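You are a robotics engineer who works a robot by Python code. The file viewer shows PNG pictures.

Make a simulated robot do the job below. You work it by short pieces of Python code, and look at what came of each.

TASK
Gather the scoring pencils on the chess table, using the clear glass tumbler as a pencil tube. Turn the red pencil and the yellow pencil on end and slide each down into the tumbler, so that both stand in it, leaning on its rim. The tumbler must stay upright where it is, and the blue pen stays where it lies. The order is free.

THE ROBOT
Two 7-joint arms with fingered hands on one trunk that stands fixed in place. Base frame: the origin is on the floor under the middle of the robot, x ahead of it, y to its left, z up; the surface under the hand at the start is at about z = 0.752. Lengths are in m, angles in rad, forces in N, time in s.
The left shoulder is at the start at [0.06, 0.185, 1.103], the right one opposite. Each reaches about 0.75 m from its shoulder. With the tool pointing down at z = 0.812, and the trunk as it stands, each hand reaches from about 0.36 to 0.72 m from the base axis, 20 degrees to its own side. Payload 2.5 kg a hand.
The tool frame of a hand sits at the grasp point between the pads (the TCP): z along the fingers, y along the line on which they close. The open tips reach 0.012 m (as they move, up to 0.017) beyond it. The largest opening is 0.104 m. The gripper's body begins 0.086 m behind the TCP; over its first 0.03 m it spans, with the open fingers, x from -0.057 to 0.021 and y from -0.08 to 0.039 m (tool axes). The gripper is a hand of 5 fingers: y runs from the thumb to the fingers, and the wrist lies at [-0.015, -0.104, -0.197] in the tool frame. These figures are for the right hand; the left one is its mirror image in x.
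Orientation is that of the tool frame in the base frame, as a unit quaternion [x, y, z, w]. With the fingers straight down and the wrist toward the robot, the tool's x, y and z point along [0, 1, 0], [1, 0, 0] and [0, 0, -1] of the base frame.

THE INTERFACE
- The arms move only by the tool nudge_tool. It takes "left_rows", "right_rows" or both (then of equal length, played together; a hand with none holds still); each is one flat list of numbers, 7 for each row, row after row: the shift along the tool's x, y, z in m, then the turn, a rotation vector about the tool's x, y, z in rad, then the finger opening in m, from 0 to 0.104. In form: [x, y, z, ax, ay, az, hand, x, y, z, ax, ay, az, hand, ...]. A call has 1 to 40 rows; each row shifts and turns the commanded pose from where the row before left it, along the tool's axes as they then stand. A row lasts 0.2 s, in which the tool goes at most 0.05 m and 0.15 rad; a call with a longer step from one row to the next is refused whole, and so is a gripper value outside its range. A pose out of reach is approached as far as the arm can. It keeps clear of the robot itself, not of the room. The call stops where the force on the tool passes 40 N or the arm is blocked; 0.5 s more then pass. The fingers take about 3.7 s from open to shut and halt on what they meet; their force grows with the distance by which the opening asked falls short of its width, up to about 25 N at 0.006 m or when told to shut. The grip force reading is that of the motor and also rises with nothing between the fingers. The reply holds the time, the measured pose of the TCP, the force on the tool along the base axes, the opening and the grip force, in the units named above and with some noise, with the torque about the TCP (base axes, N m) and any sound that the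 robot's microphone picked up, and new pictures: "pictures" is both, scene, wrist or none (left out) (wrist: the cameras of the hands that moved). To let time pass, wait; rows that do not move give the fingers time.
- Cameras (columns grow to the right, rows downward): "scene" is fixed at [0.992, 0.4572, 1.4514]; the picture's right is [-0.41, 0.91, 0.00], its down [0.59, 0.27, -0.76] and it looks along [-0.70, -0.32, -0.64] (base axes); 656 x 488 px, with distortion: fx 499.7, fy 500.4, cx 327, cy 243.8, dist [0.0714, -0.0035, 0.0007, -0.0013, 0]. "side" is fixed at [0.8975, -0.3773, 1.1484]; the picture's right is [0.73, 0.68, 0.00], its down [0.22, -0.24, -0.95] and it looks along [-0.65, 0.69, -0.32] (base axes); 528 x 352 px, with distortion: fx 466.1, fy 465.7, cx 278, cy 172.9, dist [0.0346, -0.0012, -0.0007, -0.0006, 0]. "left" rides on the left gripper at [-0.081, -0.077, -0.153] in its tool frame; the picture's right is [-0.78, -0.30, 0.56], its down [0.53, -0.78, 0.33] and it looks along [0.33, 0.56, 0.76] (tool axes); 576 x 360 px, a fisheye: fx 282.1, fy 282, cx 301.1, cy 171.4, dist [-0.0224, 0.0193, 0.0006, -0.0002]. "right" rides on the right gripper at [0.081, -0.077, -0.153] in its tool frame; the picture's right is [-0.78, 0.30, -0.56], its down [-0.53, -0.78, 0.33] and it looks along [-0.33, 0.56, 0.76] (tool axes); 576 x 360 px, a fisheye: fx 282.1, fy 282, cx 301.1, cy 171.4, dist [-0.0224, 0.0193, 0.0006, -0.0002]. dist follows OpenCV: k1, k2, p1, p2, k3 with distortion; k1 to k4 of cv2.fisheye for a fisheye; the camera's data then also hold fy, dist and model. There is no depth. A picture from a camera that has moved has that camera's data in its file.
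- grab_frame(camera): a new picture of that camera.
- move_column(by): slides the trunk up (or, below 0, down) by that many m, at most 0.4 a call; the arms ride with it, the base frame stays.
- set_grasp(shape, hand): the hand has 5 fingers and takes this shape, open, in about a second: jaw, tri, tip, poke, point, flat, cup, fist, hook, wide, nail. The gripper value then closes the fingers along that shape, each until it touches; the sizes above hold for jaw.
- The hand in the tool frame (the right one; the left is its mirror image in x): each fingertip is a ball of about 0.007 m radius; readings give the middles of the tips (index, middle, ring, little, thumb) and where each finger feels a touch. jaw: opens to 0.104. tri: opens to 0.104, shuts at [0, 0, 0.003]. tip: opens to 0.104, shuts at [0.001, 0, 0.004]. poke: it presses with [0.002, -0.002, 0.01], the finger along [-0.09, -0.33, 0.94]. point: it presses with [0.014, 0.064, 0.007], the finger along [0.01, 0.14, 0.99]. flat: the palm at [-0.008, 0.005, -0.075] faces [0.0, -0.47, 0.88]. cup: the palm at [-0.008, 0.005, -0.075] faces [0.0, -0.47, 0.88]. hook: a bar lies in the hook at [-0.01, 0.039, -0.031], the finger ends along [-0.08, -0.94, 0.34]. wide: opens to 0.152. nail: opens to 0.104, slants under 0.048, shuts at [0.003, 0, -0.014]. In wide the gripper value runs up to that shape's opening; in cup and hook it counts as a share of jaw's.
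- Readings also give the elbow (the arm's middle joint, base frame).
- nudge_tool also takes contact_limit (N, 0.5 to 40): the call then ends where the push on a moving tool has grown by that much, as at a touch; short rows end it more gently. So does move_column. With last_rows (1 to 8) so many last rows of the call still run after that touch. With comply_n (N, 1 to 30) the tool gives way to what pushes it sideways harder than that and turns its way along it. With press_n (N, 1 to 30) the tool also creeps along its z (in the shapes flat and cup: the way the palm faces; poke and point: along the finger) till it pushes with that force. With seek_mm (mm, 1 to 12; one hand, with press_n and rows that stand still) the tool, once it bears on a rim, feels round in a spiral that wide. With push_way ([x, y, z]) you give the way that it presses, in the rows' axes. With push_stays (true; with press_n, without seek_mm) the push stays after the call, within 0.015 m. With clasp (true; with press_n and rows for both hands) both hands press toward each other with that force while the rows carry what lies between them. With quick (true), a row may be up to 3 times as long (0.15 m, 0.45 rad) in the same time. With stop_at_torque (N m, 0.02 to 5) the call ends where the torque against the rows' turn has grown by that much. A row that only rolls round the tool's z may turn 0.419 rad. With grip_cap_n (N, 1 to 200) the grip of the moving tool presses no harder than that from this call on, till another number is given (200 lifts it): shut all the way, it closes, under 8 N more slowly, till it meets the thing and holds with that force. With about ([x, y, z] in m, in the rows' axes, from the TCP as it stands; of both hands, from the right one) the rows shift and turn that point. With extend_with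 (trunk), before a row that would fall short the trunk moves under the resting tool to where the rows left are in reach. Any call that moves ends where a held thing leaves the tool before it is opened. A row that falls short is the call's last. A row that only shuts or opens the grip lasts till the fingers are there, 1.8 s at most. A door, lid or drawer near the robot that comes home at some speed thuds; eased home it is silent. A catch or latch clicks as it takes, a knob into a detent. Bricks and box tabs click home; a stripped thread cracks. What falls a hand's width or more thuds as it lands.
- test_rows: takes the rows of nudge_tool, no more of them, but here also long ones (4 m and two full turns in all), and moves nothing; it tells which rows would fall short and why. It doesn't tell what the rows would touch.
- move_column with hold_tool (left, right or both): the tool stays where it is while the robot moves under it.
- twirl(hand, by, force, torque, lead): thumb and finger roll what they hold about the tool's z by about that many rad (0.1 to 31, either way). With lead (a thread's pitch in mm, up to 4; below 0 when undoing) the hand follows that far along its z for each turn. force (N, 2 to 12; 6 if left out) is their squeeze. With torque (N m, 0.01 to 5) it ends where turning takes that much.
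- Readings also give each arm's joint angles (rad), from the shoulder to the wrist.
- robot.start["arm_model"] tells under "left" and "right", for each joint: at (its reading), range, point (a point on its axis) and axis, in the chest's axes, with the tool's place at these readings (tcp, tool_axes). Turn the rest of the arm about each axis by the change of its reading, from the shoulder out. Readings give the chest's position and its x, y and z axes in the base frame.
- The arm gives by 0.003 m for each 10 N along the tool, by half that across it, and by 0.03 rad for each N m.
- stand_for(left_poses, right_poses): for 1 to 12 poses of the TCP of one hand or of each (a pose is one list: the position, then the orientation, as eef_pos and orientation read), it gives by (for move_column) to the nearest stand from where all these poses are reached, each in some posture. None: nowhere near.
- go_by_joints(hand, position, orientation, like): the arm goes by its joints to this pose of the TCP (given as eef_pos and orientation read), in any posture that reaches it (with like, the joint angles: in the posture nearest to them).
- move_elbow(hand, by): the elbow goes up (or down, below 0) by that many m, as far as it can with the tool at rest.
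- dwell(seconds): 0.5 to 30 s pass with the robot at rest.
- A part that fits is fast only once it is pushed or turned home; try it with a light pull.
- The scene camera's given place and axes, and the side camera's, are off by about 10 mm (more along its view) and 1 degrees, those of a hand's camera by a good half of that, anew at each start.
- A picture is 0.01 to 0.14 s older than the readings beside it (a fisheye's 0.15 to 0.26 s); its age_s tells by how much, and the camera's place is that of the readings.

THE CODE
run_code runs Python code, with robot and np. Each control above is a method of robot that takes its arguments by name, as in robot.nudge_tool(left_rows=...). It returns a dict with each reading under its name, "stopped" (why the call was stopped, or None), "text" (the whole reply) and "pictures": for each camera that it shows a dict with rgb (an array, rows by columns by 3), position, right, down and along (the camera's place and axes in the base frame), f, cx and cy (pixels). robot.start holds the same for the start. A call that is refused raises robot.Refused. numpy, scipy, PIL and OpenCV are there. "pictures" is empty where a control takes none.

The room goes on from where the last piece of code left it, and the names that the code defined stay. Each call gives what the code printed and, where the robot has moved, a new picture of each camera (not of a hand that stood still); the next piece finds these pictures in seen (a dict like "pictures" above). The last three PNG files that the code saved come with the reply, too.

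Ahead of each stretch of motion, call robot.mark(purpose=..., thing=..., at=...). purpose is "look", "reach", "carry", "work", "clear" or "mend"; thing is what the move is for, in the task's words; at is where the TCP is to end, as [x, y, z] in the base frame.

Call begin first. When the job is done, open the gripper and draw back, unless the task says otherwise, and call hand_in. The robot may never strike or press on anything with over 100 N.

Request:
begin()

```text
The code runs in /workdir/runs/start0.
time_s: 0.0
left_eef_pos: [0.313, 0.3772, 1.1192]
left_orientation: [0.707, 0.707, 0.0, 0.0]
left_force: [-0.2, 0.4, 0.2]
left_moment: [0.02, -0.02, 0.0]
left_gripper_width: 0.1038
left_gripper_force: 0.1
left_shape: jaw
left_fingertips: [[-0.0063, 0.0578, 0.0033], [0.0108, 0.0593, 0.0038], [0.0279, 0.0597, -0.0005], [0.0429, 0.0576, -0.0185], [0.0003, -0.059, 0.0012]]
left_joint angles: [-0.159, 1.541, 1.143, 1.937, 1.674, -1.892, 0.358]
left_elbow: [0.0716, 0.4549, 1.1125]
right_eef_pos: [0.5416, 0.0214, 1.1119]
right_orientation: [0.708, 0.707, 0.0, -0.001]
right_force: [0.2, -0.2, -0.1]
right_moment: [-0.04, 0.04, 0.03]
right_gripper_width: 0.104
right_gripper_force: 0.1
right_shape: jaw
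right_fingertips: [[0.0058, 0.0582, 0.002], [-0.0113, 0.0589, 0.0044], [-0.0278, 0.0592, 0.0002], [-0.0426, 0.0569, -0.0193], [0.0, -0.0592, 0.0019]]
right_joint angles: [1.944, 0.105, -1.333, 1.11, -1.908, 1.628, -2.176]
right_elbow: [0.3102, -0.1952, 1.2079]
trunk travel left (down, up): [-0.658, 0.192]
chest position: [0.0031, 0.0026, 1.1035]
chest axes: [[1.0, 0.0004, -0.0032], [-0.0004, 1.0, -0.0021], [0.0032, 0.0021, 1.0]]
at 0 s; pictures: scene, right, left, side
```

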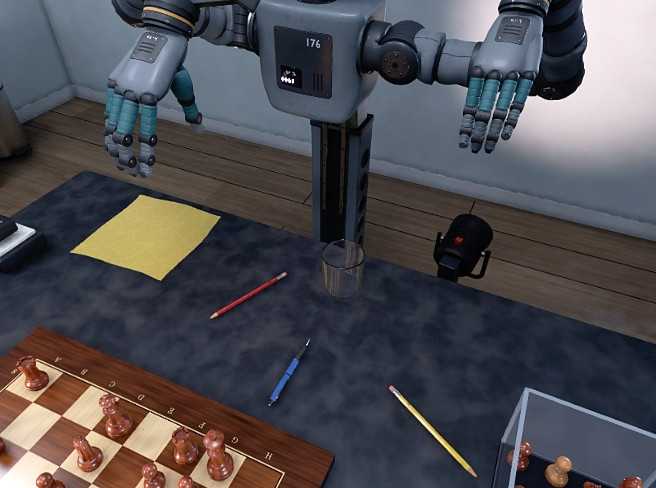

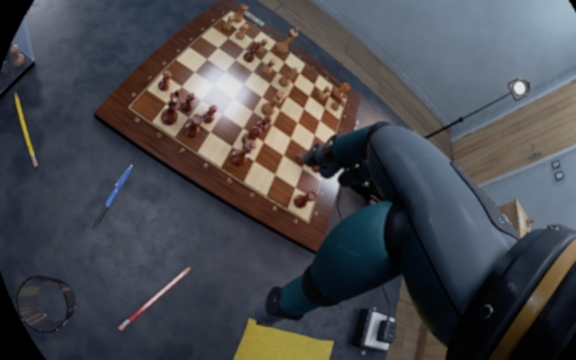

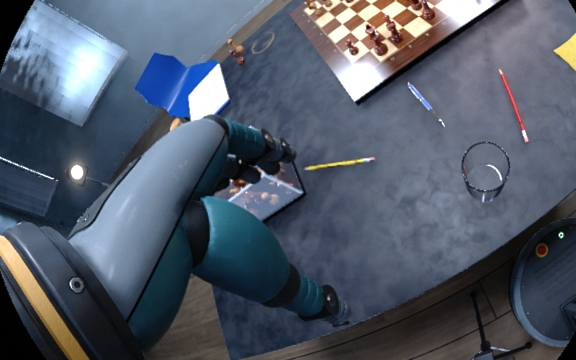

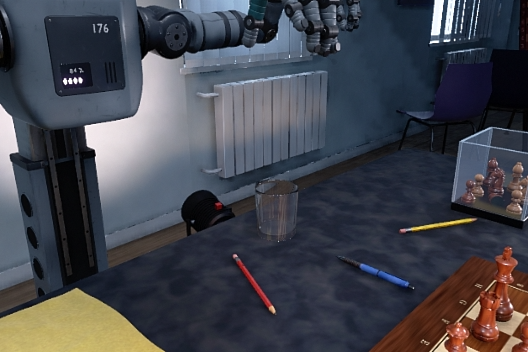

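```python
import cv2, json
from PIL import Image
S=robot.start
print(S.keys())
for k,p in S['pictures'].items():
    print(k,{a:(b if a!='rgb' else b.shape) for a,b in p.items()})
print(json.dumps(S['arm_model'],default=str))
def up(p,name,box=None,s=3):
    im=Image.fromarray(p['rgb'])
    if box: im=im.crop(box)
    im=im.resize((im.width*s,im.height*s),Image.BICUBIC); im.save(name)
P=S['pictures']
up(P['scene'],'a.png',(190,220,500,488),4)
up(P['side'],'b.png',(210,160,500,330),4)
up(P['left'],'c.png',(290,50,560,220),4)
```

```text
dict_keys(['stopped', 'text', 'time_s', 'left_eef_pos', 'left_orientation', 'left_force', 'left_moment', 'left_gripper_width', 'left_gripper_force', 'left_shape', 'left_fingertips', 'left_joint angles', 'left_elbow', 'right_eef_pos', 'right_orientation', 'right_force', 'right_moment', 'right_gripper_width', 'right_gripper_force', 'right_shape', 'right_fingertips', 'right_joint angles', 'right_elbow', 'trunk travel left (down, up)', 'chest position', 'chest axes', 'pictures', 'arm_model'])
scene {'position': array([0.992 , 0.4572, 1.4514]), 'right': array([-0.4121,  0.9111,  0.    ]), 'down': array([ 0.5871,  0.2656, -0.7647]), 'along': array([-0.6968, -0.3152, -0.6444]), 'f': 499.7, 'cx': 327.0, 'cy': 243.8, 'fy': 500.4, 'dist': array([ 0.0714, -0.0035,  0.0007, -0.0013,  0.    ]), 'model': 'radial', 'age_s': 0.05, 'rgb': (488, 656, 3)}
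right {'position': array([0.4652, 0.1041, 1.2656]), 'right': array([ 0.2952, -0.7765,  0.5567]), 'down': array([-0.7773, -0.534 , -0.3326]), 'along': array([ 0.5555, -0.3346, -0.7612]), 'f': 282.1, 'cx': 301.1, 'cy': 171.4, 'fy': 282.0, 'dist': array([-0.0224,  0.0193,  0.0006, -0.0002]), 'model': 'fisheye', 'age_s': 0.207, 'rgb': (360, 576, 3)}
left {'position': array([0.2373, 0.2961, 1.2702]), 'right': array([-0.298 , -0.7761, -0.5558]), 'down': array([-0.7772,  0.5353, -0.3308]), 'along': array([ 0.5543,  0.3333, -0.7626]), 'f': 282.1, 'cx': 301.1, 'cy': 171.4, 'fy': 282.0, 'dist': array([-0.0224,  0.0193,  0.0006, -0.0002]), 'model': 'fisheye', 'age_s': 0.228, 'rgb': (360, 576, 3)}
side {'position': array([ 0.8975, -0.3773,  1.1484]), 'right': array([0.7305, 0.6829, 0.    ]), 'down': array([ 0.22  , -0.2353, -0.9467]), 'along': array([-0.6465,  0.6916, -0.3221]), 'f': 466.1, 'cx': 278.0, 'cy': 172.9, 'fy': 465.7, 'dist': array([ 0.0346, -0.0012, -0.0007, -0.0006,  0.    ]), 'model': 'radial', 'age_s': 0.03, 'rgb': (352, 528, 3)}
{"left": {"at": [-0.15882, 1.54095, 1.14267, 1.93749, 1.67412, -1.89141, 0.35692], "range": [[-1.15192, 2.96706], [-0.40143, 2.56563], [-2.56563, 2.56563], [0.03491, 2.51327], [-2.86234, 2.86234], [-2.00713, 2.00713], [-3.00197, 3.00197]], "point": [[0.0564, 0.1225, 0.0004], [0.0564, 0.1827, 0.0005], [0.056, 0.2636, -0.0017], [0.0662, 0.4531, 0.0098], [0.1122, 0.4446, 0.0796], [0.2017, 0.3866, 0.2164], [0.235, 0.3867, 0.1726]], "axis": [[0.0, -1.0, -0.0021], [0.9879, 0.0003, -0.155], [0.0046, -0.9996, 0.0273], [0.8344, -0.0112, -0.551], [-0.5161, 0.3347, -0.7884], [-0.2783, -0.9361, -0.2152], [-0.6061, -0.0027, 0.7954]], "slides": [false, false, false, false, false, false, false], "tcp": [0.3072, 0.3722, 0.0196], "tool_axes": [[0.0004, 1.0, 0.0037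], [1.0, -0.0004, 0.0054], [0.0054, 0.0036, -1.0]]}, "right": {"at": [1.9443, 0.10437, -1.33308, 1.11073, -1.90834, 1.62839, -2.17643], "range": [[-1.15192, 2.96706], [-0.40143, 2.56563], [-2.56563, 2.56563], [0.03491, 2.51327], [-2.86234, 2.86234], [-2.00713, 2.00713], [-3.00197, 3.00197]], "point": [[0.0564, -0.1271, -0.0001], [0.0564, -0.1873, -0.0002], [0.1313, -0.1958, 0.0294], [0.3063, -0.1964, 0.1037], [0.3568, -0.14, 0.1401], [0.4292, 0.002, 0.2084], [0.4626, 0.0021, 0.1647]], "axis": [[0.0, -1.0, -0.0021], [0.368, 0.002, -0.9298], [0.9248, -0.105, 0.3657], [-0.3804, -0.2361, 0.8942], [0.4174, 0.8189, 0.3938], [-0.6528, 0.5717, -0.497], [0.6071, 0.0024, -0.7946]], "slides": [false, false, false, false, false, false, false], "tcp": [0.535, 0.0176, 0.0119], "tool_axes": [[0.0009, 1.0, 0.0037], [1.0, -0.0009, 0.0067], [0.0067, 0.0037, -1.0]]}}
at 0 s; pictures: a.png, b.png, c.png
```

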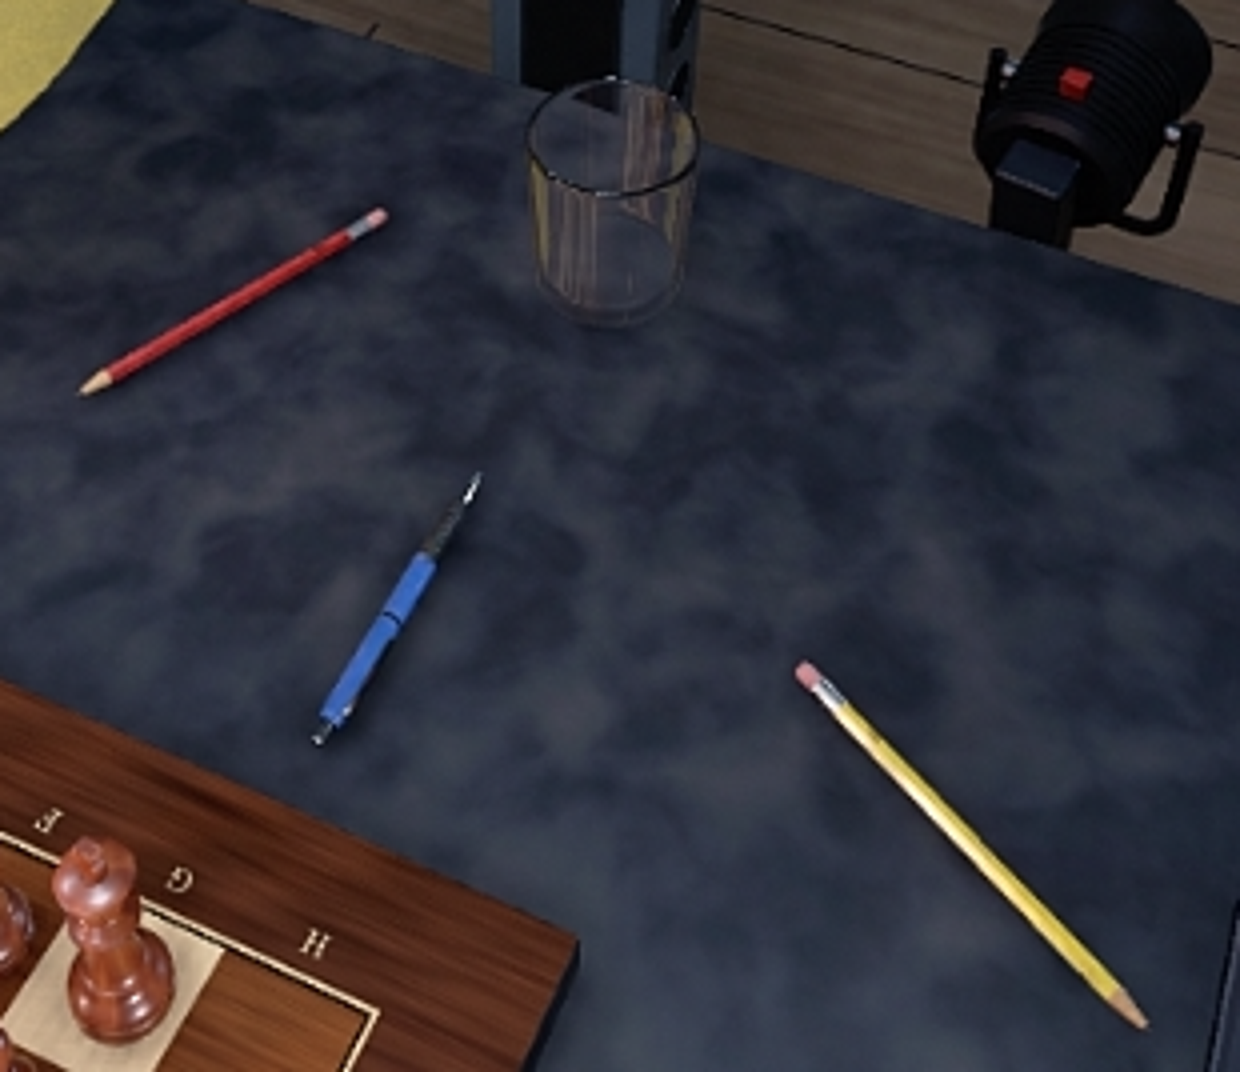

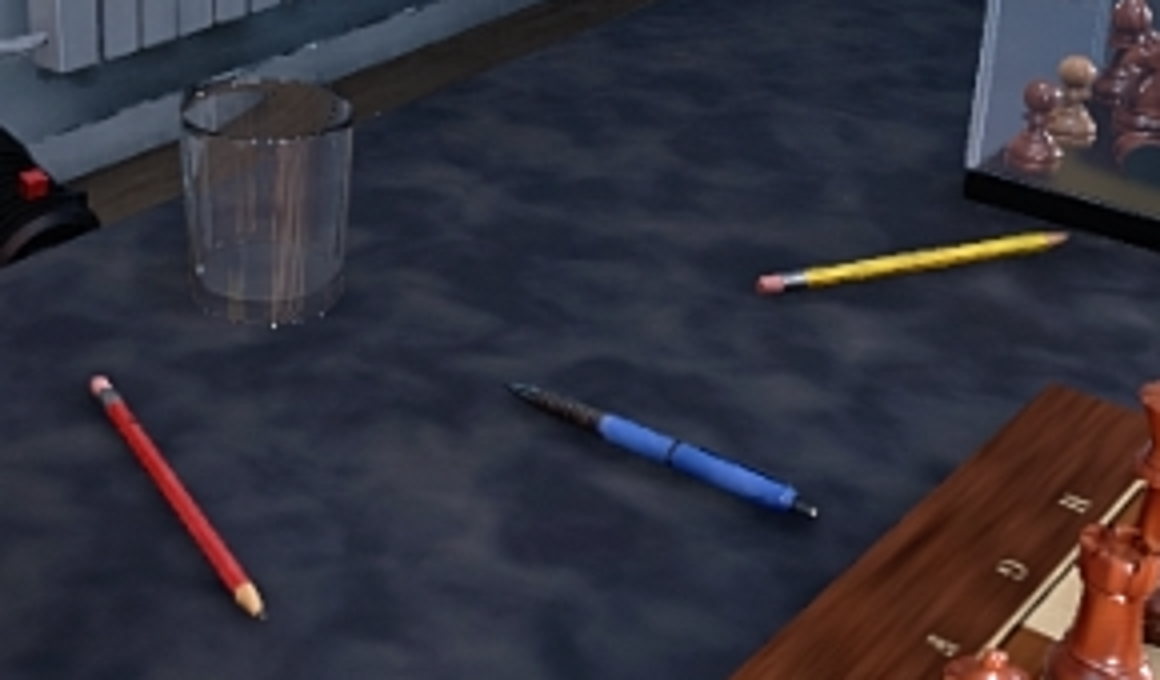

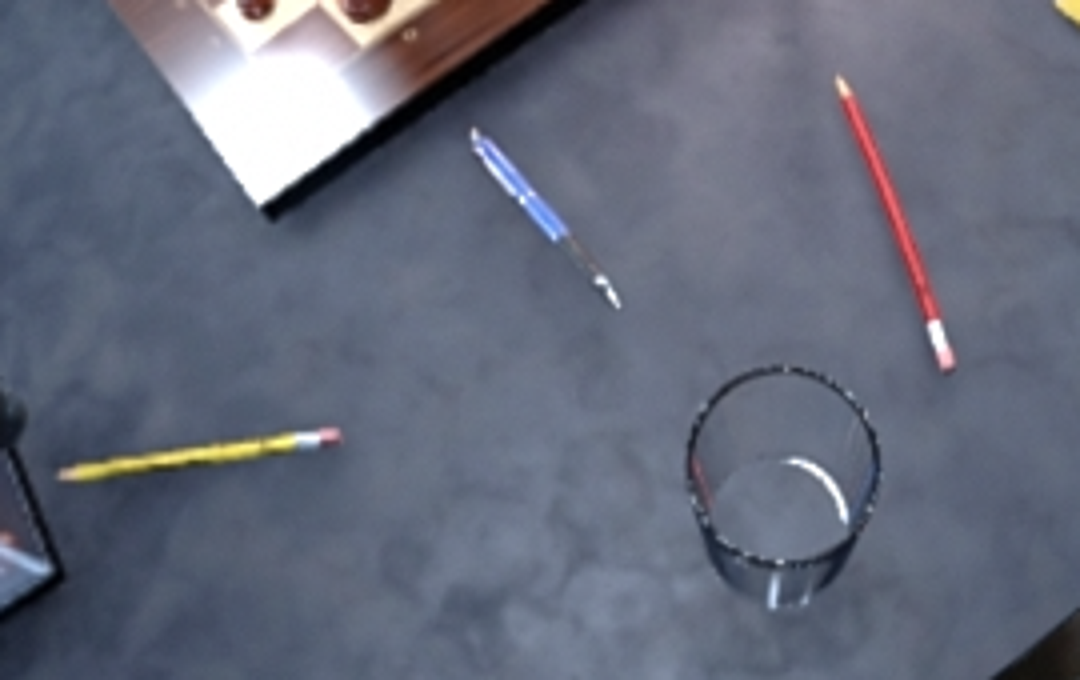

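```python
up(P['right'],'a.png',(0,80,240,350),4)
from scipy.spatial.transform import Rotation as Rot
from scipy.optimize import least_squares
np.set_printoptions(precision=4,suppress=True,linewidth=150)
def Kof(p): return np.array([[p['f'],0,p['cx']],[0,p.get('fy',p['f']),p['cy']],[0,0,1.]])
def Rc(p): return np.array([p['right'],p['down'],p['along']]).T
def ray(p,uv):
    pt=np.array(uv,float).reshape(1,1,2)
    if p['model']=='fisheye': n=cv2.fisheye.undistortPoints(pt,Kof(p),np.array(p['dist'],float))
    else: n=cv2.undistortPoints(pt,Kof(p),np.array(p['dist'],float))
    d=Rc(p)@np.array([n[0,0,0],n[0,0,1],1.]); return d/np.linalg.norm(d)
def proj(p,X):
    X=np.atleast_2d(np.array(X,float)); c=(X-p['position'])@Rc(p)
    if p['model']=='fisheye': u,_=cv2.fisheye.projectPoints(c.reshape(-1,1,3),np.zeros(3),np.zeros(3),Kof(p),np.array(p['dist'],float))
    else: u,_=cv2.projectPoints(c.reshape(-1,1,3),np.zeros(3),np.zeros(3),Kof(p),np.array(p['dist'],float))
    return u.reshape(-1,2)
def onz(p,uv,z):
    d=ray(p,uv); return p['position']+d*(z-p['position'][2])/d[2]
def tri(obs):
    A=np.zeros((3,3));b=np.zeros(3)
    for p,uv in obs:
        d=ray(p,uv);M=np.eye(3)-np.outer(d,d);A+=M;b+=M@p['position']
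    return np.linalg.solve(A,b)
def z2p(xy,o,s=4): return (o[0]+(xy[0]+.5)/s-.5,o[1]+(xy[1]+.5)/s-.5)
O={'scene':(190,220),'side':(210,160),'left':(290,50)}
obs={'red_tip':{'scene':(79,395),'side':(264,619),'left':(838,74)},
'red_er':{'scene':(386,212),'side':(96,378),'left':(949,370)},
'yel_tip':{'scene':(1148,1028),'side':(1072,236),'left':(54,477)},
'yel_er':{'scene':(800,665),'side':(757,286),'left':(342,435)},
'pen_tip':{'scene':(480,473),'side':(505,386),'left':(620,308)},
'pen_end':{'scene':(317,743),'side':(817,514),'left':(472,128)},
'rim':{'scene':(613,137),'side':(267,109),'left':(784,466)},
'corner':{'scene':(577,936),'side':(1055,385),'left':(259,207)}}
for k,v in obs.items():
    print(k,tri([(P[c],z2p(v[c],O[c])) for c in v]),[onz(P[c],z2p(v[c],O[c]),0.756) for c in v])
```

```text
red_tip [0.53   0.0135 0.7662] [array([0.5206, 0.0084, 0.756 ]), array([0.5215, 0.0202, 0.756 ]), array([0.5392, 0.0071, 0.756 ])]
red_er [0.3687 0.0833 0.7681] [array([0.3563, 0.079 , 0.756 ]), array([0.3516, 0.0946, 0.756 ]), array([0.375 , 0.0779, 0.756 ])]
yel_tip [0.6086 0.5092 0.7641] [array([0.6066, 0.5087, 0.756 ]), array([0.6004, 0.5307, 0.756 ]), array([0.6138, 0.5136, 0.756 ])]
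yel_er [0.5248 0.3536 0.7643] [array([0.5209, 0.3547, 0.756 ]), array([0.5142, 0.3705, 0.756 ]), array([0.5303, 0.3529, 0.756 ])]
pen_tip [0.4945 0.1972 0.7656] [array([0.4866, 0.195 , 0.756 ]), array([0.4847, 0.2094, 0.756 ]), array([0.5012, 0.1947, 0.756 ])]
pen_end [0.637 0.197 0.767] [array([0.631 , 0.1951, 0.756 ]), array([0.6289, 0.2104, 0.756 ]), array([0.6489, 0.1938, 0.756 ])]
rim [0.3565 0.1993 0.852 ] [array([0.2563, 0.1611, 0.756 ]), array([0.1783, 0.3864, 0.756 ]), array([0.3853, 0.1752, 0.756 ])]
corner [0.6707 0.323  0.7809] [array([0.6595, 0.3178, 0.756 ]), array([0.6547, 0.3712, 0.756 ]), array([0.6924, 0.3247, 0.756 ])]
at 0 s; pictures: a.png
```

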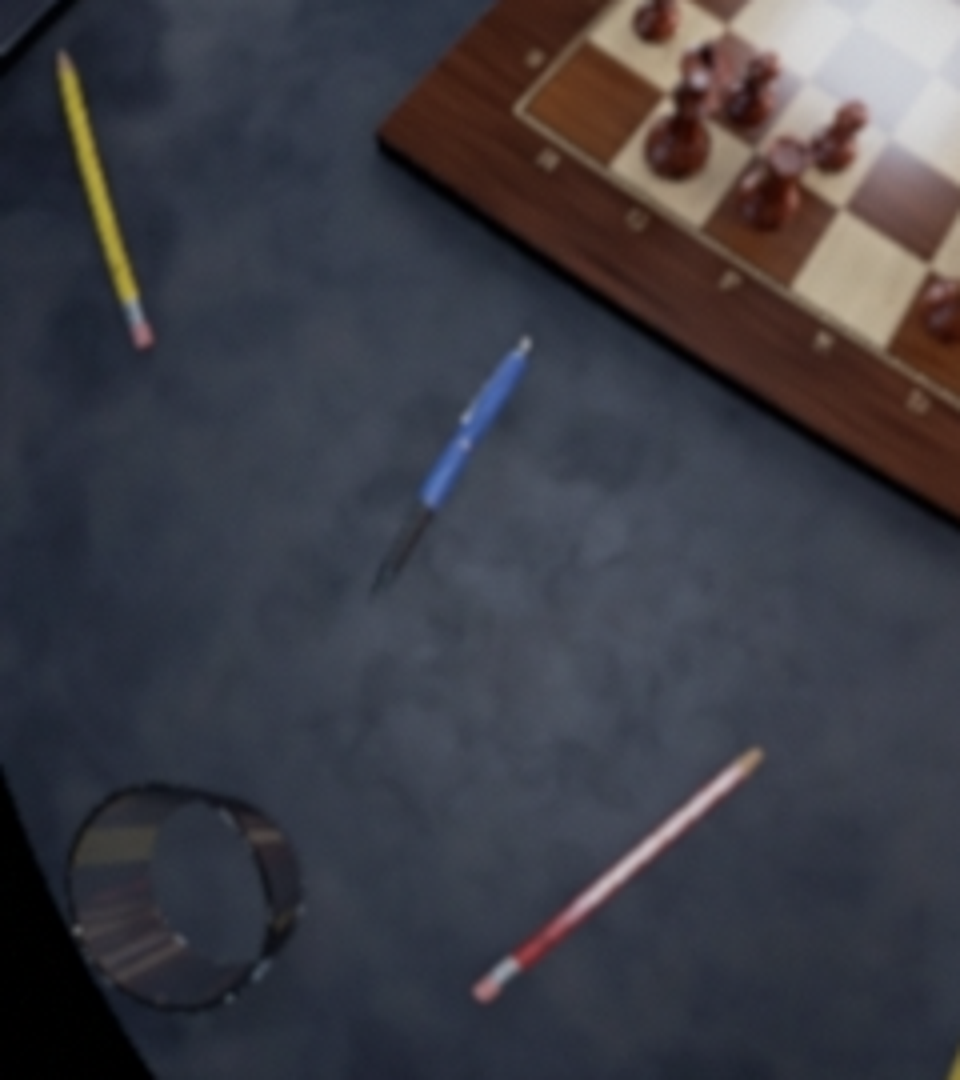

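```python
O['right']=(0,80)
for k,xy in {'red_tip':(765,745),'red_er':(477,998),'yel_tip':(62,47),'yel_er':(145,348),'pen_tip':(372,599),'pen_end':(528,337),'corner':(377,134)}.items(): obs[k]['right']=xy
def adj(p,d):
    q=dict(p); R=Rc(p)@Rot.from_rotvec(d[3:]).as_matrix()
    q['position']=p['position']+Rc(p)@d[:3]; q['right'],q['down'],q['along']=R.T; return q
cams=['scene','side','left','right']; names=[k for k in obs if k!='rim']
rimobs={'scene':[(528,142),(545,103),(612,79),(680,103),(698,140),(680,177),(612,195),(550,177)],
'side':[(181,110),(215,86),(268,81),(325,88),(353,112),(320,133),(265,140),(205,131)],
'left':[(690,465),(715,395),(785,369),(850,397),(878,465),(855,532),(785,564),(715,535)],
'right':[(70,885),(95,812),(160,787),(235,810),(272,890),(255,975),(185,1008),(105,975)]}
def res(x,verbose=False):
    D=x[:24].reshape(4,6); X=x[24:24+3*len(names)].reshape(-1,3); rim=x[-4:]
    Q={c:adj(P[c],D[i]) for i,c in enumerate(cams)}
    r=[]
    for i,c in enumerate(cams):
        s=1 if i<2 else .6
        r+=list(D[i,:3]/(np.array([.007,.007,.012])*s))+list(D[i,3:]/(.012*s))
    for j,k in enumerate(names):
        for c,xy in obs[k].items():
            e=proj(Q[c],X[j])[0]-z2p(xy,O[c]); r+=list(e/.5)
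            if verbose: print(k,c,e)
        if k!='corner': r.append((X[j,2]-x[-5]-(.004 if 'pen' not in k else .005))/.0007)
    r.append((x[-5]-.752)/.002)
    for c in cams:
        for xy in rimobs[c]:
            w=onz(Q[c],z2p(xy,O[c]),rim[2]); r.append((np.linalg.norm(w[:2]-rim[:2])-rim[3])/(.002 if c!='side' else .004))
    return np.array(r)
x0=np.r_[np.zeros(24),np.concatenate([tri([(P[c],z2p(v,O[c])) for c,v in obs[k].items()]) for k in names]),.752,.356,.2,.85,.038]
sol=least_squares(res,x0,x_scale=.01); x=sol.x; res(x,True)
cov=np.linalg.inv(sol.jac.T@sol.jac); sd=np.sqrt(np.diag(cov))
D=dict(zip(cams,x[:24].reshape(4,6))); print(D)
W=dict(zip(names,x[24:-5].reshape(-1,3))); print(W); print(x[-5:],sd[24:],sol.cost)
Q={c:adj(P[c],D[c]) for c in cams}
for a in ['red','yel']:
    v=W[a+'_tip']-W[a+'_er']; print(a,np.linalg.norm(v),np.degrees(np.arctan2(v[1],v[0])))
up(P['scene'],'a.png',(440,340,656,488),4)
up(P['side'],'b.png',(400,100,528,260),5)
up(P['left'],'c.png',(120,20,380,240),4)
```

```text
red_tip scene [-0.1607  0.0683]
red_tip side [-0.1581 -0.0488]
red_tip left [-0.2069 -0.0531]
red_tip right [-0.174   0.0399]
red_er scene [0.2301 0.1226]
red_er side [-0.0077  0.3447]
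red_er left [0.4789 0.284 ]
red_er right [ 0.1057 -0.3942]
yel_tip scene [0.2355 0.2204]
yel_tip side [-0.0394 -0.1258]
yel_tip left [ 0.4708 -0.4829]
yel_tip right [-0.2494  0.2539]
yel_er scene [-0.3073 -0.4797]
yel_er side [ 0.314  -0.0612]
yel_er left [-0.4089  0.3816]
yel_er right [ 0.2108 -0.0395]
pen_tip scene [-0.1584  0.3343]
pen_tip side [-0.0503 -0.5056]
pen_tip left [-0.1017 -0.4193]
pen_tip right [-0.2322  0.3355]
pen_end scene [ 0.0448 -0.2969]
pen_end side [ 0.5826 -0.1493]
pen_end left [-0.2712  0.9619]
pen_end right [0.8651 0.5075]
corner scene [ 0.1179 -0.0273]
corner side [-0.5867  0.5081]
corner left [ 0.0269 -0.4667]
corner right [-0.2919 -0.786 ]
{'scene': array([ 0.0007, -0.004 ,  0.0005, -0.0114, -0.0044, -0.0111]), 'side': array([ 0.0029,  0.0051,  0.0037, -0.005 , -0.0006, -0.0029]), 'left': array([ 0.0002,  0.0013,  0.004 , -0.0031,  0.0026,  0.008 ]), 'right': array([ 0.0022, -0.0002, -0.0018,  0.0043,  0.0044,  0.003 ])}
{'red_tip': array([0.532 , 0.0132, 0.7561]), 'red_er': array([0.3692, 0.083 , 0.7567]), 'yel_tip': array([0.6089, 0.5113, 0.7563]), 'yel_er': array([0.5253, 0.3556, 0.7558]), 'pen_tip': array([0.4961, 0.1979, 0.7567]), 'pen_end': array([0.6381, 0.1989, 0.7573]), 'corner': array([0.6717, 0.3241, 0.7721])}
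[0.7521 0.3579 0.1988 0.8432 0.0391] [0.0037 0.0035 0.002  0.0038 0.0034 0.002  0.0041 0.0041 0.002  0.0038 0.0035 0.002  0.0037 0.0033 0.002  0.0038 0.0033 0.002  0.0039 0.0034 0.002
 0.0019 0.0037 0.0032 0.002  0.0005] 20.668924962537222
red 0.1771837393185838 -23.19186788279628
yel 0.17675049107837534 61.749029157221294
at 0 s; pictures: a.png, b.png, c.png
```

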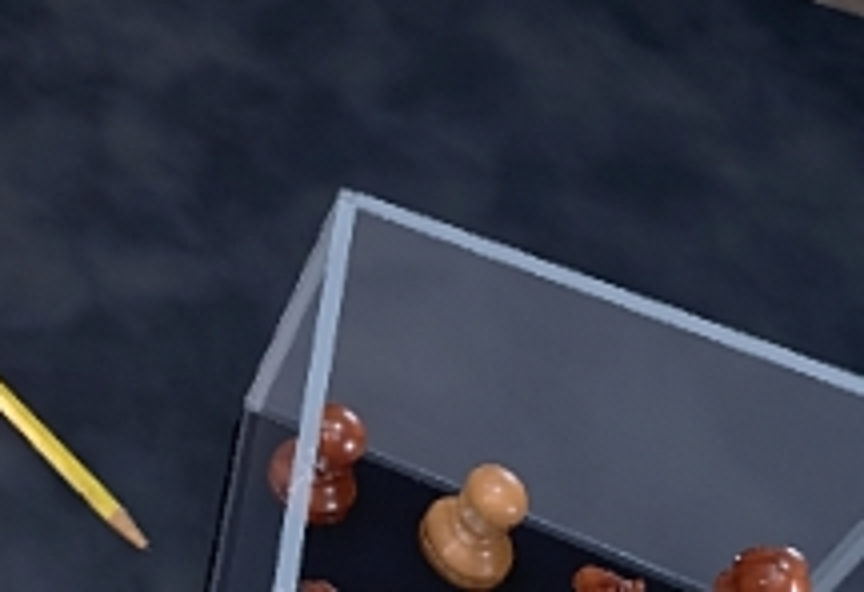

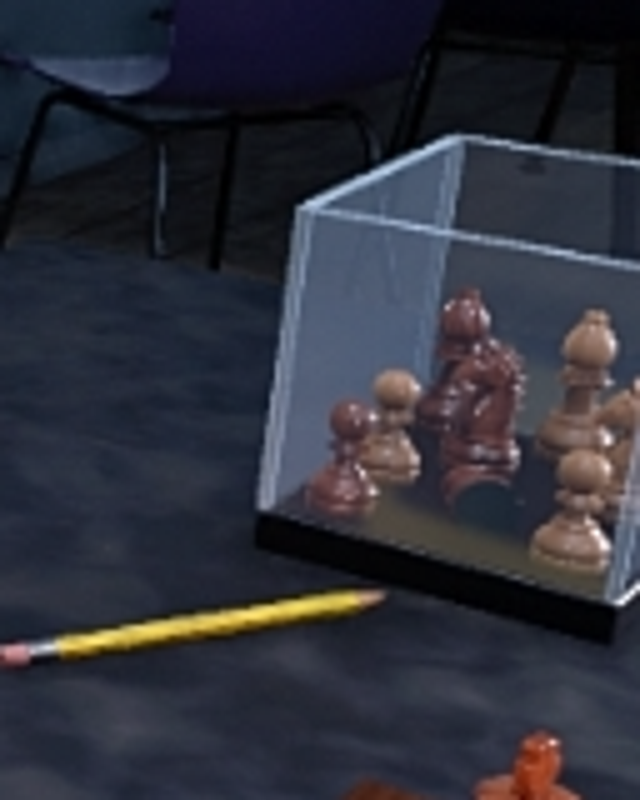

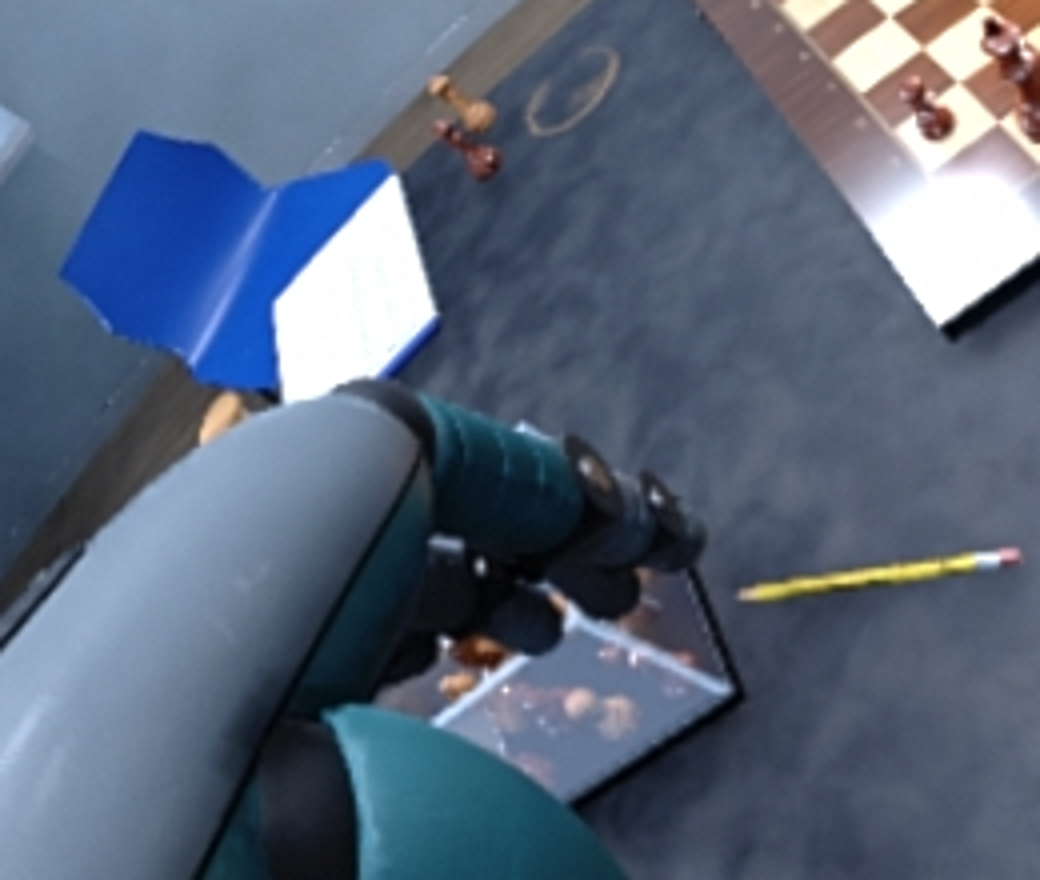

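```python
bt=tri([(Q['scene'],z2p((343,191),(440,340))),(Q['side'],z2p((300,207),(400,100),5)),(Q['left'],z2p((575,617),(120,20)))])
print('box top corner',bt)
print('box bottom corner',onz(Q['side'],z2p((256,547),(400,100),5),.752),onz(Q['left'],z2p((745,697),(120,20)),.752),onz(Q['side'],z2p((612,644),(400,100),5),.752))
print('top edge',onz(Q['scene'],z2p((273,590),(440,340)),bt[2]),onz(Q['scene'],z2p((863,380),(440,340)),bt[2]))
print('glass base',[onz(Q['scene'],z2p(a,O['scene']),.752) for a in [(538,275),(610,328),(686,275)]],[onz(Q['side'],z2p(a,O['side']),.752) for a in [(193,295),(270,326),(343,295)]])
for z in (.76,.765,.77): print(z,onz(Q['side'],z2p((268,302),O['side']),z),onz(Q['side'],z2p((268,243),O['side']),z))
AM=S['arm_model']
def fk(h,q,chest=None,pts=False):
    m=AM[h]; R=np.eye(3); t=np.zeros(3); ps=[]
    for i in range(7):
        a=np.array(m['axis'][i]);a=a/np.linalg.norm(a);p=np.array(m['point'][i])
        ps.append(R@p+t)
        Ri=cv2.Rodrigues(a*(q[i]-m['at'][i]))[0]
        t=R@(p-Ri@p)+t; R=R@Ri
    c=np.array(S['chest position']) if chest is None else np.array(chest); A=np.array(S['chest axes']).T
    pos=c+A@(R@np.array(m['tcp'])+t); Rt=A@R@np.array(m['tool_axes']).T
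    return (pos,Rt,[c+A@p for p in ps]) if pts else (pos,Rt)
for h in ('left','right'): print(fk(h,S[h+'_joint angles'],pts=True))
def ik(h,pos,R,q0,chest=None,w=.01):
    rg=np.array(AM[h]['range']); q0=np.clip(q0,rg[:,0]+.02,rg[:,1]-.02)
    def f(q):
        p,Rt=fk(h,q,chest); return np.r_[(p-pos)*5,Rot.from_matrix(Rt@R.T).as_rotvec(),w*(q-q0)]
    s=least_squares(f,q0,bounds=(rg[:,0]+.01,rg[:,1]-.01)); return s.x,np.linalg.norm(s.fun[:6])
def dirv(d): return np.array([np.cos(np.radians(d)),np.sin(np.radians(d)),0])
Z=np.array([0,0,1.])
def Rdown(xd): x=dirv(xd); return np.array([x,np.cross(-Z,x),-Z]).T
def Rput(phi,lean,xup):
    l=np.radians(lean); z=dirv(phi)*np.cos(l)-Z*np.sin(l); x=(dirv(phi)*np.sin(l)+Z*np.cos(l))*xup
    return np.array([x,np.cross(z,x),z]).T
def quat(R): return list(Rot.from_matrix(R).as_quat())
def path_ik(h,poses,q,chest=None,n=8):
    out=[];p0,R0=fk(h,q,chest)
    for p1,R1 in poses:
        rv=Rot.from_matrix(R1@R0.T).as_rotvec();em=0
        for t in np.linspace(0,1,n+1)[1:]:
            q,e=ik(h,p0+(p1-p0)*t,Rot.from_rotvec(rv*t).as_matrix()@R0,q,chest);em=max(em,e)
        out.append((q,em,np.linalg.norm(rv)));p0,R0=p1,R1
    return out
G=np.array([.358,.199,.843])
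for h,a,xd in (('right','red',156.8),('left','yel',61.7),('left','red',-23.2)):
    mid=(W[a+'_tip']+W[a+'_er'])/2
    o=path_ik(h,[(mid,Rdown(xd))],np.array(S[h+'_joint angles'])); q=o[0][0]; print(h,a,o,fk(h,q,pts=True)[2][3])
    for xup in (1,-1):
        for phi in range(-180,180,30):
            o=path_ik(h,[(G+[0,0,.12],Rput(phi,30,xup)),(G+dirv(phi)*.035+[0,0,.04],Rput(phi,30,xup))],q,n=5)
            pts=fk(h,o[1][0],pts=True)[2]
            if o[0][2]<2.1: print('  ',xup,phi,o[1][0].round(2),round(max(o[0][1],o[1][1]),3),round(o[0][2],2),pts[3].round(2),pts[5].round(2))
```

```text
box top corner [0.5474 0.5315 0.8991]
box bottom corner [0.547  0.5305 0.752 ] [0.5495 0.5314 0.752 ] [0.6836 0.5339 0.752 ]
top edge [0.6829 0.532  0.8991] [0.5471 0.6732 0.8991]
glass base [array([0.3719, 0.1677, 0.752 ]), array([0.3888, 0.2134, 0.752 ]), array([0.3411, 0.233 , 0.752 ])] [array([0.3357, 0.1728, 0.752 ]), array([0.383 , 0.1749, 0.752 ]), array([0.3864, 0.2208, 0.752 ])]
0.76 [0.3769 0.18   0.76  ] [0.3336 0.2259 0.76  ]
0.765 [0.3837 0.1727 0.765 ] [0.341  0.2181 0.765 ]
0.77 [0.3905 0.1655 0.77  ] [0.3484 0.2102 0.77  ]
(array([0.3101, 0.3751, 1.1214]), array([[-0.0013,  1.    ,  0.0018],
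       [ 1.    ,  0.0014,  0.0007],
       [ 0.0008,  0.0018, -1.    ]]), [array([0.0595, 0.1251, 1.1035]), array([0.0594, 0.1853, 1.1034]), array([0.059 , 0.2662, 1.1011]), array([0.0691, 0.4557, 1.1122]), array([0.1154, 0.4474, 1.1818]), array([0.2053, 0.3898, 1.3185]), array([0.2385, 0.3899, 1.2746])])
(array([0.5384, 0.0202, 1.1136]), array([[ 0.0017,  1.    ,  0.003 ],
       [ 1.    , -0.0017,  0.0028],
       [ 0.0028,  0.003 , -1.    ]]), [array([ 0.0596, -0.1245,  1.1035]), array([ 0.0596, -0.1847,  1.1035]), array([ 0.1346, -0.1931,  1.1329]), array([ 0.3098, -0.1936,  1.2066]), array([ 0.3605, -0.1372,  1.2427]), array([0.4333, 0.0048, 1.3105]), array([0.4665, 0.0049, 1.2667])])
right red [(array([ 1.6151,  0.2578, -2.2228,  1.5052, -1.5955,  0.2904, -2.992 ]), np.float64(0.017426702419396155), np.float64(1.1676157162558622))] [ 0.3251 -0.2381  1.1032]
   1 -180 [ 0.91 -0.17 -0.85  1.15 -1.57  1.53 -2.99] 0.348 1.13 [ 0.28 -0.13  0.95] [0.44 0.06 1.01]
   1 -150 [ 0.95 -0.27 -0.79  1.1  -1.57  1.87 -2.99] 0.704 1.39 [ 0.28 -0.1   0.97] [0.44 0.09 1.04]
   1 -120 [ 1.04 -0.28 -0.94  1.12 -1.38  2.   -2.99] 1.066 1.75 [ 0.29 -0.09  0.98] [0.41 0.11 1.06]
   1 60 [ 1.47 -0.33 -2.03  1.76 -2.85  1.62  0.12] 0.05 1.91 [ 0.31 -0.08  1.07] [0.2  0.13 0.97]
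   1 90 [ 2.02 -0.39 -2.31  1.9  -2.85  0.99  0.48] 0.123 1.52 [ 0.29 -0.07  1.2 ] [0.24 0.08 0.99]
   1 120 [ 1.73  0.01 -2.27  1.72 -0.82 -0.36 -2.44] 0.0 1.22 [ 0.33 -0.17  1.13] [0.34 0.02 0.97]
   1 150 [ 0.81 -0.06 -0.9   1.25 -1.57  1.18 -2.99] 0.088 1.06 [ 0.26 -0.15  0.93] [0.43 0.04 0.97]
   -1 -120 [ 1.65 -0.39 -1.76  1.21 -1.67  2.   -1.45] 0.801 1.9 [ 0.3  -0.06  1.12] [0.32 0.19 1.08]
   -1 -90 [ 1.52 -0.39 -1.73  1.41 -2.24  2.   -1.91] 0.655 1.51 [ 0.3  -0.06  1.09] [0.26 0.19 1.05]
   -1 -60 [ 1.26 -0.39 -1.71  1.53 -2.85  2.   -2.4 ] 0.414 1.2 [ 0.29 -0.06  1.03] [0.21 0.18 1.01]
   -1 -30 [ 1.38 -0.39 -1.86  1.62 -2.85  1.73 -2.49] 0.108 1.04 [ 0.3  -0.06  1.05] [0.2  0.17 1.  ]
   -1 0 [ 1.88 -0.34 -2.18  1.87 -2.85  1.14 -2.14] 0.0 1.11 [ 0.3  -0.08  1.17] [0.23 0.09 0.99]
   -1 30 [ 1.54  0.09 -1.9   1.83 -2.85  0.49 -2.99] 0.061 1.37 [ 0.33 -0.19  1.09] [0.3  0.05 1.01]
   -1 60 [ 1.73  0.   -2.12  1.49 -2.85 -0.35 -2.99] 0.089 1.73 [ 0.33 -0.17  1.14] [0.39 0.05 1.01]
left yel [(array([-1.1419,  2.2364,  0.2947,  1.2454,  2.8523, -0.2725, -1.0674]), np.float64(0.3968949356149593), np.float64(0.49528634606983585))] [0.2231 0.3942 1.1573]
   1 -180 [-1.14  2.56  0.82  1.71  2.1  -1.92  2.12] 0.429 2.07 [0.28 0.32 1.19] [0.43 0.16 1.07]
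   1 -30 [-0.22  1.2   0.04  2.02  2.21 -0.91 -2.47] 0.0 1.87 [0.06 0.44 1.  ] [0.3  0.35 0.99]
   1 0 [ 0.5   1.67 -1.1   2.37  2.28  0.11 -2.29] 0.073 1.44 [0.06 0.46 1.12] [0.23 0.3  0.99]
   1 30 [-0.99  2.23  0.05  2.5   2.54  1.2  -1.99] 0.382 1.08 [0.21 0.4  1.18] [0.21 0.24 0.98]
   1 60 [-1.14  2.35  0.2   2.5   2.85  1.56 -1.82] 0.62 0.88 [0.24 0.38 1.17] [0.21 0.21 0.97]
   1 90 [-1.14  2.11  0.2   2.5   2.85  1.6  -1.76] 0.942 0.94 [0.2  0.41 1.14] [0.2  0.23 0.97]
   1 120 [-0.75  2.56 -0.41  2.5   2.85  1.14 -0.74] 1.278 1.22 [0.22 0.34 1.25] [0.2  0.29 1.  ]
   1 150 [-1.14  2.56  0.9   1.95  1.72 -1.94  1.89] 0.443 1.62 [0.28 0.32 1.19] [0.38 0.12 1.07]
   -1 -180 [-1.14  2.36  0.58  1.47  2.85 -1.5  -1.1 ] 0.281 1.64 [0.25 0.37 1.17] [0.45 0.3  1.03]
   -1 -150 [-1.14  2.02  0.65  1.65  2.85 -1.18 -0.78] 0.209 1.37 [0.18 0.42 1.14] [0.39 0.35 1.02]
   -1 -120 [-1.14  1.73  0.65  1.87  2.85 -0.78 -0.59] 0.09 1.24 [0.12 0.45 1.11] [0.33 0.37 0.99]
   -1 -90 [ 1.94  1.65 -2.51  2.16  2.85 -0.23 -0.51] 0.001 1.29 [0.06 0.46 1.08] [0.25 0.34 0.97]
   -1 -60 [ 0.56  1.59 -1.34  2.48  2.57  0.65 -0.1 ] 0.097 1.5 [0.07 0.46 1.09] [0.2  0.27 0.97]
   -1 -30 [-0.36  0.64 -0.36  2.5   2.59  1.13 -0.87] 0.42 1.83 [-0.    0.34  0.89] [0.19 0.18 0.95]
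   -1 150 [-1.14  2.56  0.54  1.42  2.76 -1.68 -1.41] 0.336 2.0 [0.28 0.33 1.18] [0.47 0.25 1.04]
left red [(array([-1.1419,  2.5556,  0.5786,  1.7791,  2.8523, -0.4714, -1.8743]), np.float64(0.47691411993374544), np.float64(1.977067628771532))] [0.2764 0.3256 1.1843]
   1 -120 [-1.14  2.28  0.94  1.74  2.58 -1.64 -2.99] 0.565 1.95 [0.24 0.38 1.17] [0.43 0.23 1.09]
   1 -90 [-1.14  2.1   0.85  1.71  2.71 -1.41 -2.99] 0.35 1.5 [0.2  0.41 1.15] [0.41 0.3  1.06]
   1 -60 [-1.14  1.88  0.76  1.8   2.8  -1.1  -2.99] 0.148 1.12 [0.15 0.44 1.13] [0.37 0.35 1.03]
   1 -30 [-0.22  1.34 -0.05  2.02  2.37 -0.8  -2.59] 0.0 0.86 [0.06 0.45 1.04] [0.3  0.35 0.99]
   1 0 [ 0.75  1.66 -1.33  2.37  2.47  0.09 -2.49] 0.073 0.87 [0.06 0.46 1.11] [0.23 0.3  0.99]
   1 30 [-1.01  2.12  0.11  2.5   2.55  1.13 -2.1 ] 0.382 1.14 [0.19 0.41 1.16] [0.21 0.24 0.98]
   1 60 [-1.14  2.35  0.2   2.5   2.85  1.56 -1.82] 0.62 1.53 [0.24 0.38 1.17] [0.21 0.21 0.97]
   1 90 [-1.14  2.56  0.78  2.45  0.87 -1.85  1.47] 0.212 1.97 [0.28 0.32 1.19] [0.25 0.12 1.04]
   -1 -180 [-1.14  2.36  0.58  1.47  2.85 -1.5  -1.1 ] 0.281 1.3 [0.25 0.37 1.17] [0.45 0.3  1.03]
   -1 -150 [-1.14  2.02  0.65  1.65  2.85 -1.18 -0.78] 0.209 1.48 [0.18 0.42 1.14] [0.39 0.35 1.02]
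   -1 -120 [-1.14  1.73  0.65  1.87  2.85 -0.78 -0.59] 0.09 1.79 [0.12 0.45 1.11] [0.33 0.37 0.99]
   -1 60 [-1.14  2.56  0.89  2.11  1.61 -1.87 -2.  ] 0.45 2.08 [0.28 0.32 1.19] [0.34 0.11 1.06]
   -1 90 [-1.14  2.56  0.86  1.84  1.99 -1.85 -1.78] 0.49 1.72 [0.28 0.32 1.19] [0.4  0.14 1.07]
   -1 120 [-1.14  2.56  0.74  1.6   2.37 -1.78 -1.57] 0.441 1.44 [0.28 0.32 1.19] [0.45 0.19 1.06]
   -1 150 [-1.14  2.56  0.54  1.42  2.76 -1.68 -1.41] 0.336 1.28 [0.28 0.33 1.18] [0.47 0.25 1.04]
at 0 s; pictures: none, as the robot has not moved
```

```python
from scipy.spatial.transform import Slerp
cmd={h:[np.array(S[h+'_eef_pos']),Rot.from_quat(S[h+'_orientation']).as_matrix()] for h in ('left','right')}
def rows_of(start,poses):
    p0,R0=start;rows=[]
    for p,R,g in poses:
        rows+=list(R0.T@(np.array(p)-p0))+list(Rot.from_matrix(R0.T@R).as_rotvec())+[g];p0,R0=np.array(p),R
    return [float(v) for v in rows]
def along(a,s): 
    v=W[a+'_tip']-W[a+'_er']; return W[a+'_er']+v/np.linalg.norm(v)*s
for h,a,xd,s,xup,phis in (('right','red',156.8,.05,1,(90,110,130,150)),('right','red',156.8,.115,-1,(0,20,40)),('left','yel',61.7,.05,-1,(-130,-110,-90)),('left','yel',61.7,.105,1,(-30,-10)),('left','red',-23.2,.115,1,(-60,-40,-20))):
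    for phi in phis:
        g=along(a,s)
        ps=[(g+[0,0,.08],Rdown(xd),.02),(g,Rdown(xd),.02),(g+[0,0,.1],Rdown(xd),.02),(G+dirv(phi)*.05+[0,0,.13],Rput(phi,30,xup),.02),(G+dirv(phi)*.035+[0,0,.035],Rput(phi,30,xup),.02)]
        r=robot.test_rows(**{h+'_rows':rows_of(cmd[h],ps)})
        print(h,a,xup,phi,r['text'])
```

```text
right red 1 90 every row is in reach
right fingertips at the last pose, as now bent (base frame): [[0.416, 0.239, 0.881], [0.417, 0.231, 0.866], [0.417, 0.219, 0.853], [0.415, 0.195, 0.849], [0.299, 0.235, 0.876]]
right red 1 110 every row is in reach
right fingertips at the last pose, as now bent (base frame): [[0.398, 0.256, 0.881], [0.402, 0.249, 0.866], [0.406, 0.238, 0.853], [0.412, 0.215, 0.849], [0.29, 0.213, 0.876]]
right red 1 130 every row is in reach
right fingertips at the last pose, as now bent (base frame): [[0.376, 0.267, 0.881], [0.382, 0.261, 0.865], [0.389, 0.252, 0.853], [0.403, 0.233, 0.849], [0.289, 0.188, 0.876]]
right red 1 150 every row is in reach
right fingertips at the last pose, as now bent (base frame): [[0.351, 0.269, 0.881], [0.359, 0.266, 0.865], [0.369, 0.26, 0.853], [0.389, 0.246, 0.849], [0.296, 0.166, 0.876]]
right red -1 0 right hand would fall short: row 1, 2, 3, 4 (row 1: joint 7 at its end (1 is at the shoulder); short by 0.032 m and 0.14 rad; another posture of the arm reaches the last pose; with extend_with the robot looks for a place from which the rows are in reach)
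right fingertips at the last pose, as now bent (base frame): [[0.392, 0.256, 0.87], [0.402, 0.257, 0.885], [0.407, 0.257, 0.901], [0.398, 0.255, 0.924], [0.394, 0.139, 0.876]]
right red -1 20 right hand would fall short: row 1, 2, 3, 4, 5 (row 1: joint 7 at its end (1 is at the shoulder); short by 0.032 m and 0.14 rad; another posture of the arm reaches the last pose; with extend_with the robot looks for a place from which the rows are in reach)
right fingertips at the last pose, as now bent (base frame): [[0.37, 0.265, 0.87], [0.379, 0.269, 0.885], [0.383, 0.271, 0.901], [0.376, 0.266, 0.924], [0.412, 0.156, 0.876]]
right red -1 40 right hand would fall short: row 1, 2, 3, 4, 5 (row 1: joint 7 at its end (1 is at the shoulder); short by 0.032 m and 0.14 rad; another posture of the arm reaches the last pose; with extend_with the robot looks for a place from which the rows are in reach)
right fingertips at the last pose, as now bent (base frame): [[0.347, 0.265, 0.87], [0.353, 0.272, 0.885], [0.357, 0.275, 0.901], [0.352, 0.268, 0.924], [0.424, 0.177, 0.876]]
left yel -1 -130 left hand would fall short: row 1, 2, 3, 5 (row 1: joint 1, 5 at its end (1 is at the shoulder); short by 0.023 m and 0.035 rad; another posture of the arm reaches the last pose; with extend_with the robot looks for a place from which the rows are in reach)
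left fingertips at the last pose, as now bent (base frame): [[0.376, 0.129, 0.882], [0.382, 0.135, 0.867], [0.391, 0.143, 0.854], [0.404, 0.163, 0.851], [0.289, 0.208, 0.877]]
left yel -1 -110 left hand would fall short: row 1, 2, 3 (row 1: joint 1, 5 at its end (1 is at the shoulder); short by 0.023 m and 0.035 rad; another posture of the arm reaches the last pose; with extend_with the robot looks for a place from which the rows are in reach)
left fingertips at the last pose, as now bent (base frame): [[0.399, 0.14, 0.882], [0.402, 0.146, 0.867], [0.407, 0.157, 0.854], [0.413, 0.181, 0.851], [0.29, 0.183, 0.877]]
left yel -1 -90 left hand would fall short: row 1, 2, 3 (row 1: joint 1, 5 at its end (1 is at the shoulder); short by 0.023 m and 0.035 rad; another posture of the arm reaches the last pose; with extend_with the robot looks for a place from which the rows are in reach)
left fingertips at the last pose, as now bent (base frame): [[0.416, 0.157, 0.882], [0.417, 0.165, 0.867], [0.418, 0.177, 0.854], [0.415, 0.201, 0.851], [0.299, 0.161, 0.877]]
left yel 1 -30 left hand would fall short: row 1, 2, 3 (row 1: the arm is stretched; short by 0.02 m and 0.017 rad; another posture of the arm reaches the last pose; with extend_with the robot looks for a place from which the rows are in reach)
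left fingertips at the last pose, as now bent (base frame): [[0.359, 0.13, 0.872], [0.367, 0.125, 0.886], [0.37, 0.121, 0.903], [0.364, 0.128, 0.925], [0.419, 0.23, 0.877]]
left yel 1 -10 left hand would fall short: row 1, 2, 3 (row 1: the arm is stretched; short by 0.02 m and 0.017 rad; another posture of the arm reaches the last pose; with extend_with the robot looks for a place from which the rows are in reach)
left fingertips at the last pose, as now bent (base frame): [[0.382, 0.135, 0.872], [0.391, 0.132, 0.886], [0.396, 0.13, 0.903], [0.388, 0.135, 0.925], [0.404, 0.249, 0.877]]
left red 1 -60 every row is in reach
left fingertips at the last pose, as now bent (base frame): [[0.325, 0.139, 0.872], [0.329, 0.13, 0.886], [0.331, 0.125, 0.903], [0.329, 0.135, 0.925], [0.428, 0.195, 0.877]]
left red 1 -40 every row is in reach
left fingertips at the last pose, as now bent (base frame): [[0.347, 0.131, 0.872], [0.354, 0.124, 0.886], [0.357, 0.12, 0.903], [0.352, 0.128, 0.925], [0.424, 0.219, 0.877]]
left red 1 -20 every row is in reach
left fingertips at the last pose, as now bent (base frame): [[0.371, 0.131, 0.872], [0.379, 0.127, 0.886], [0.384, 0.125, 0.903], [0.376, 0.13, 0.925], [0.413, 0.241, 0.877]]
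at 0 s; pictures: scene, side
```

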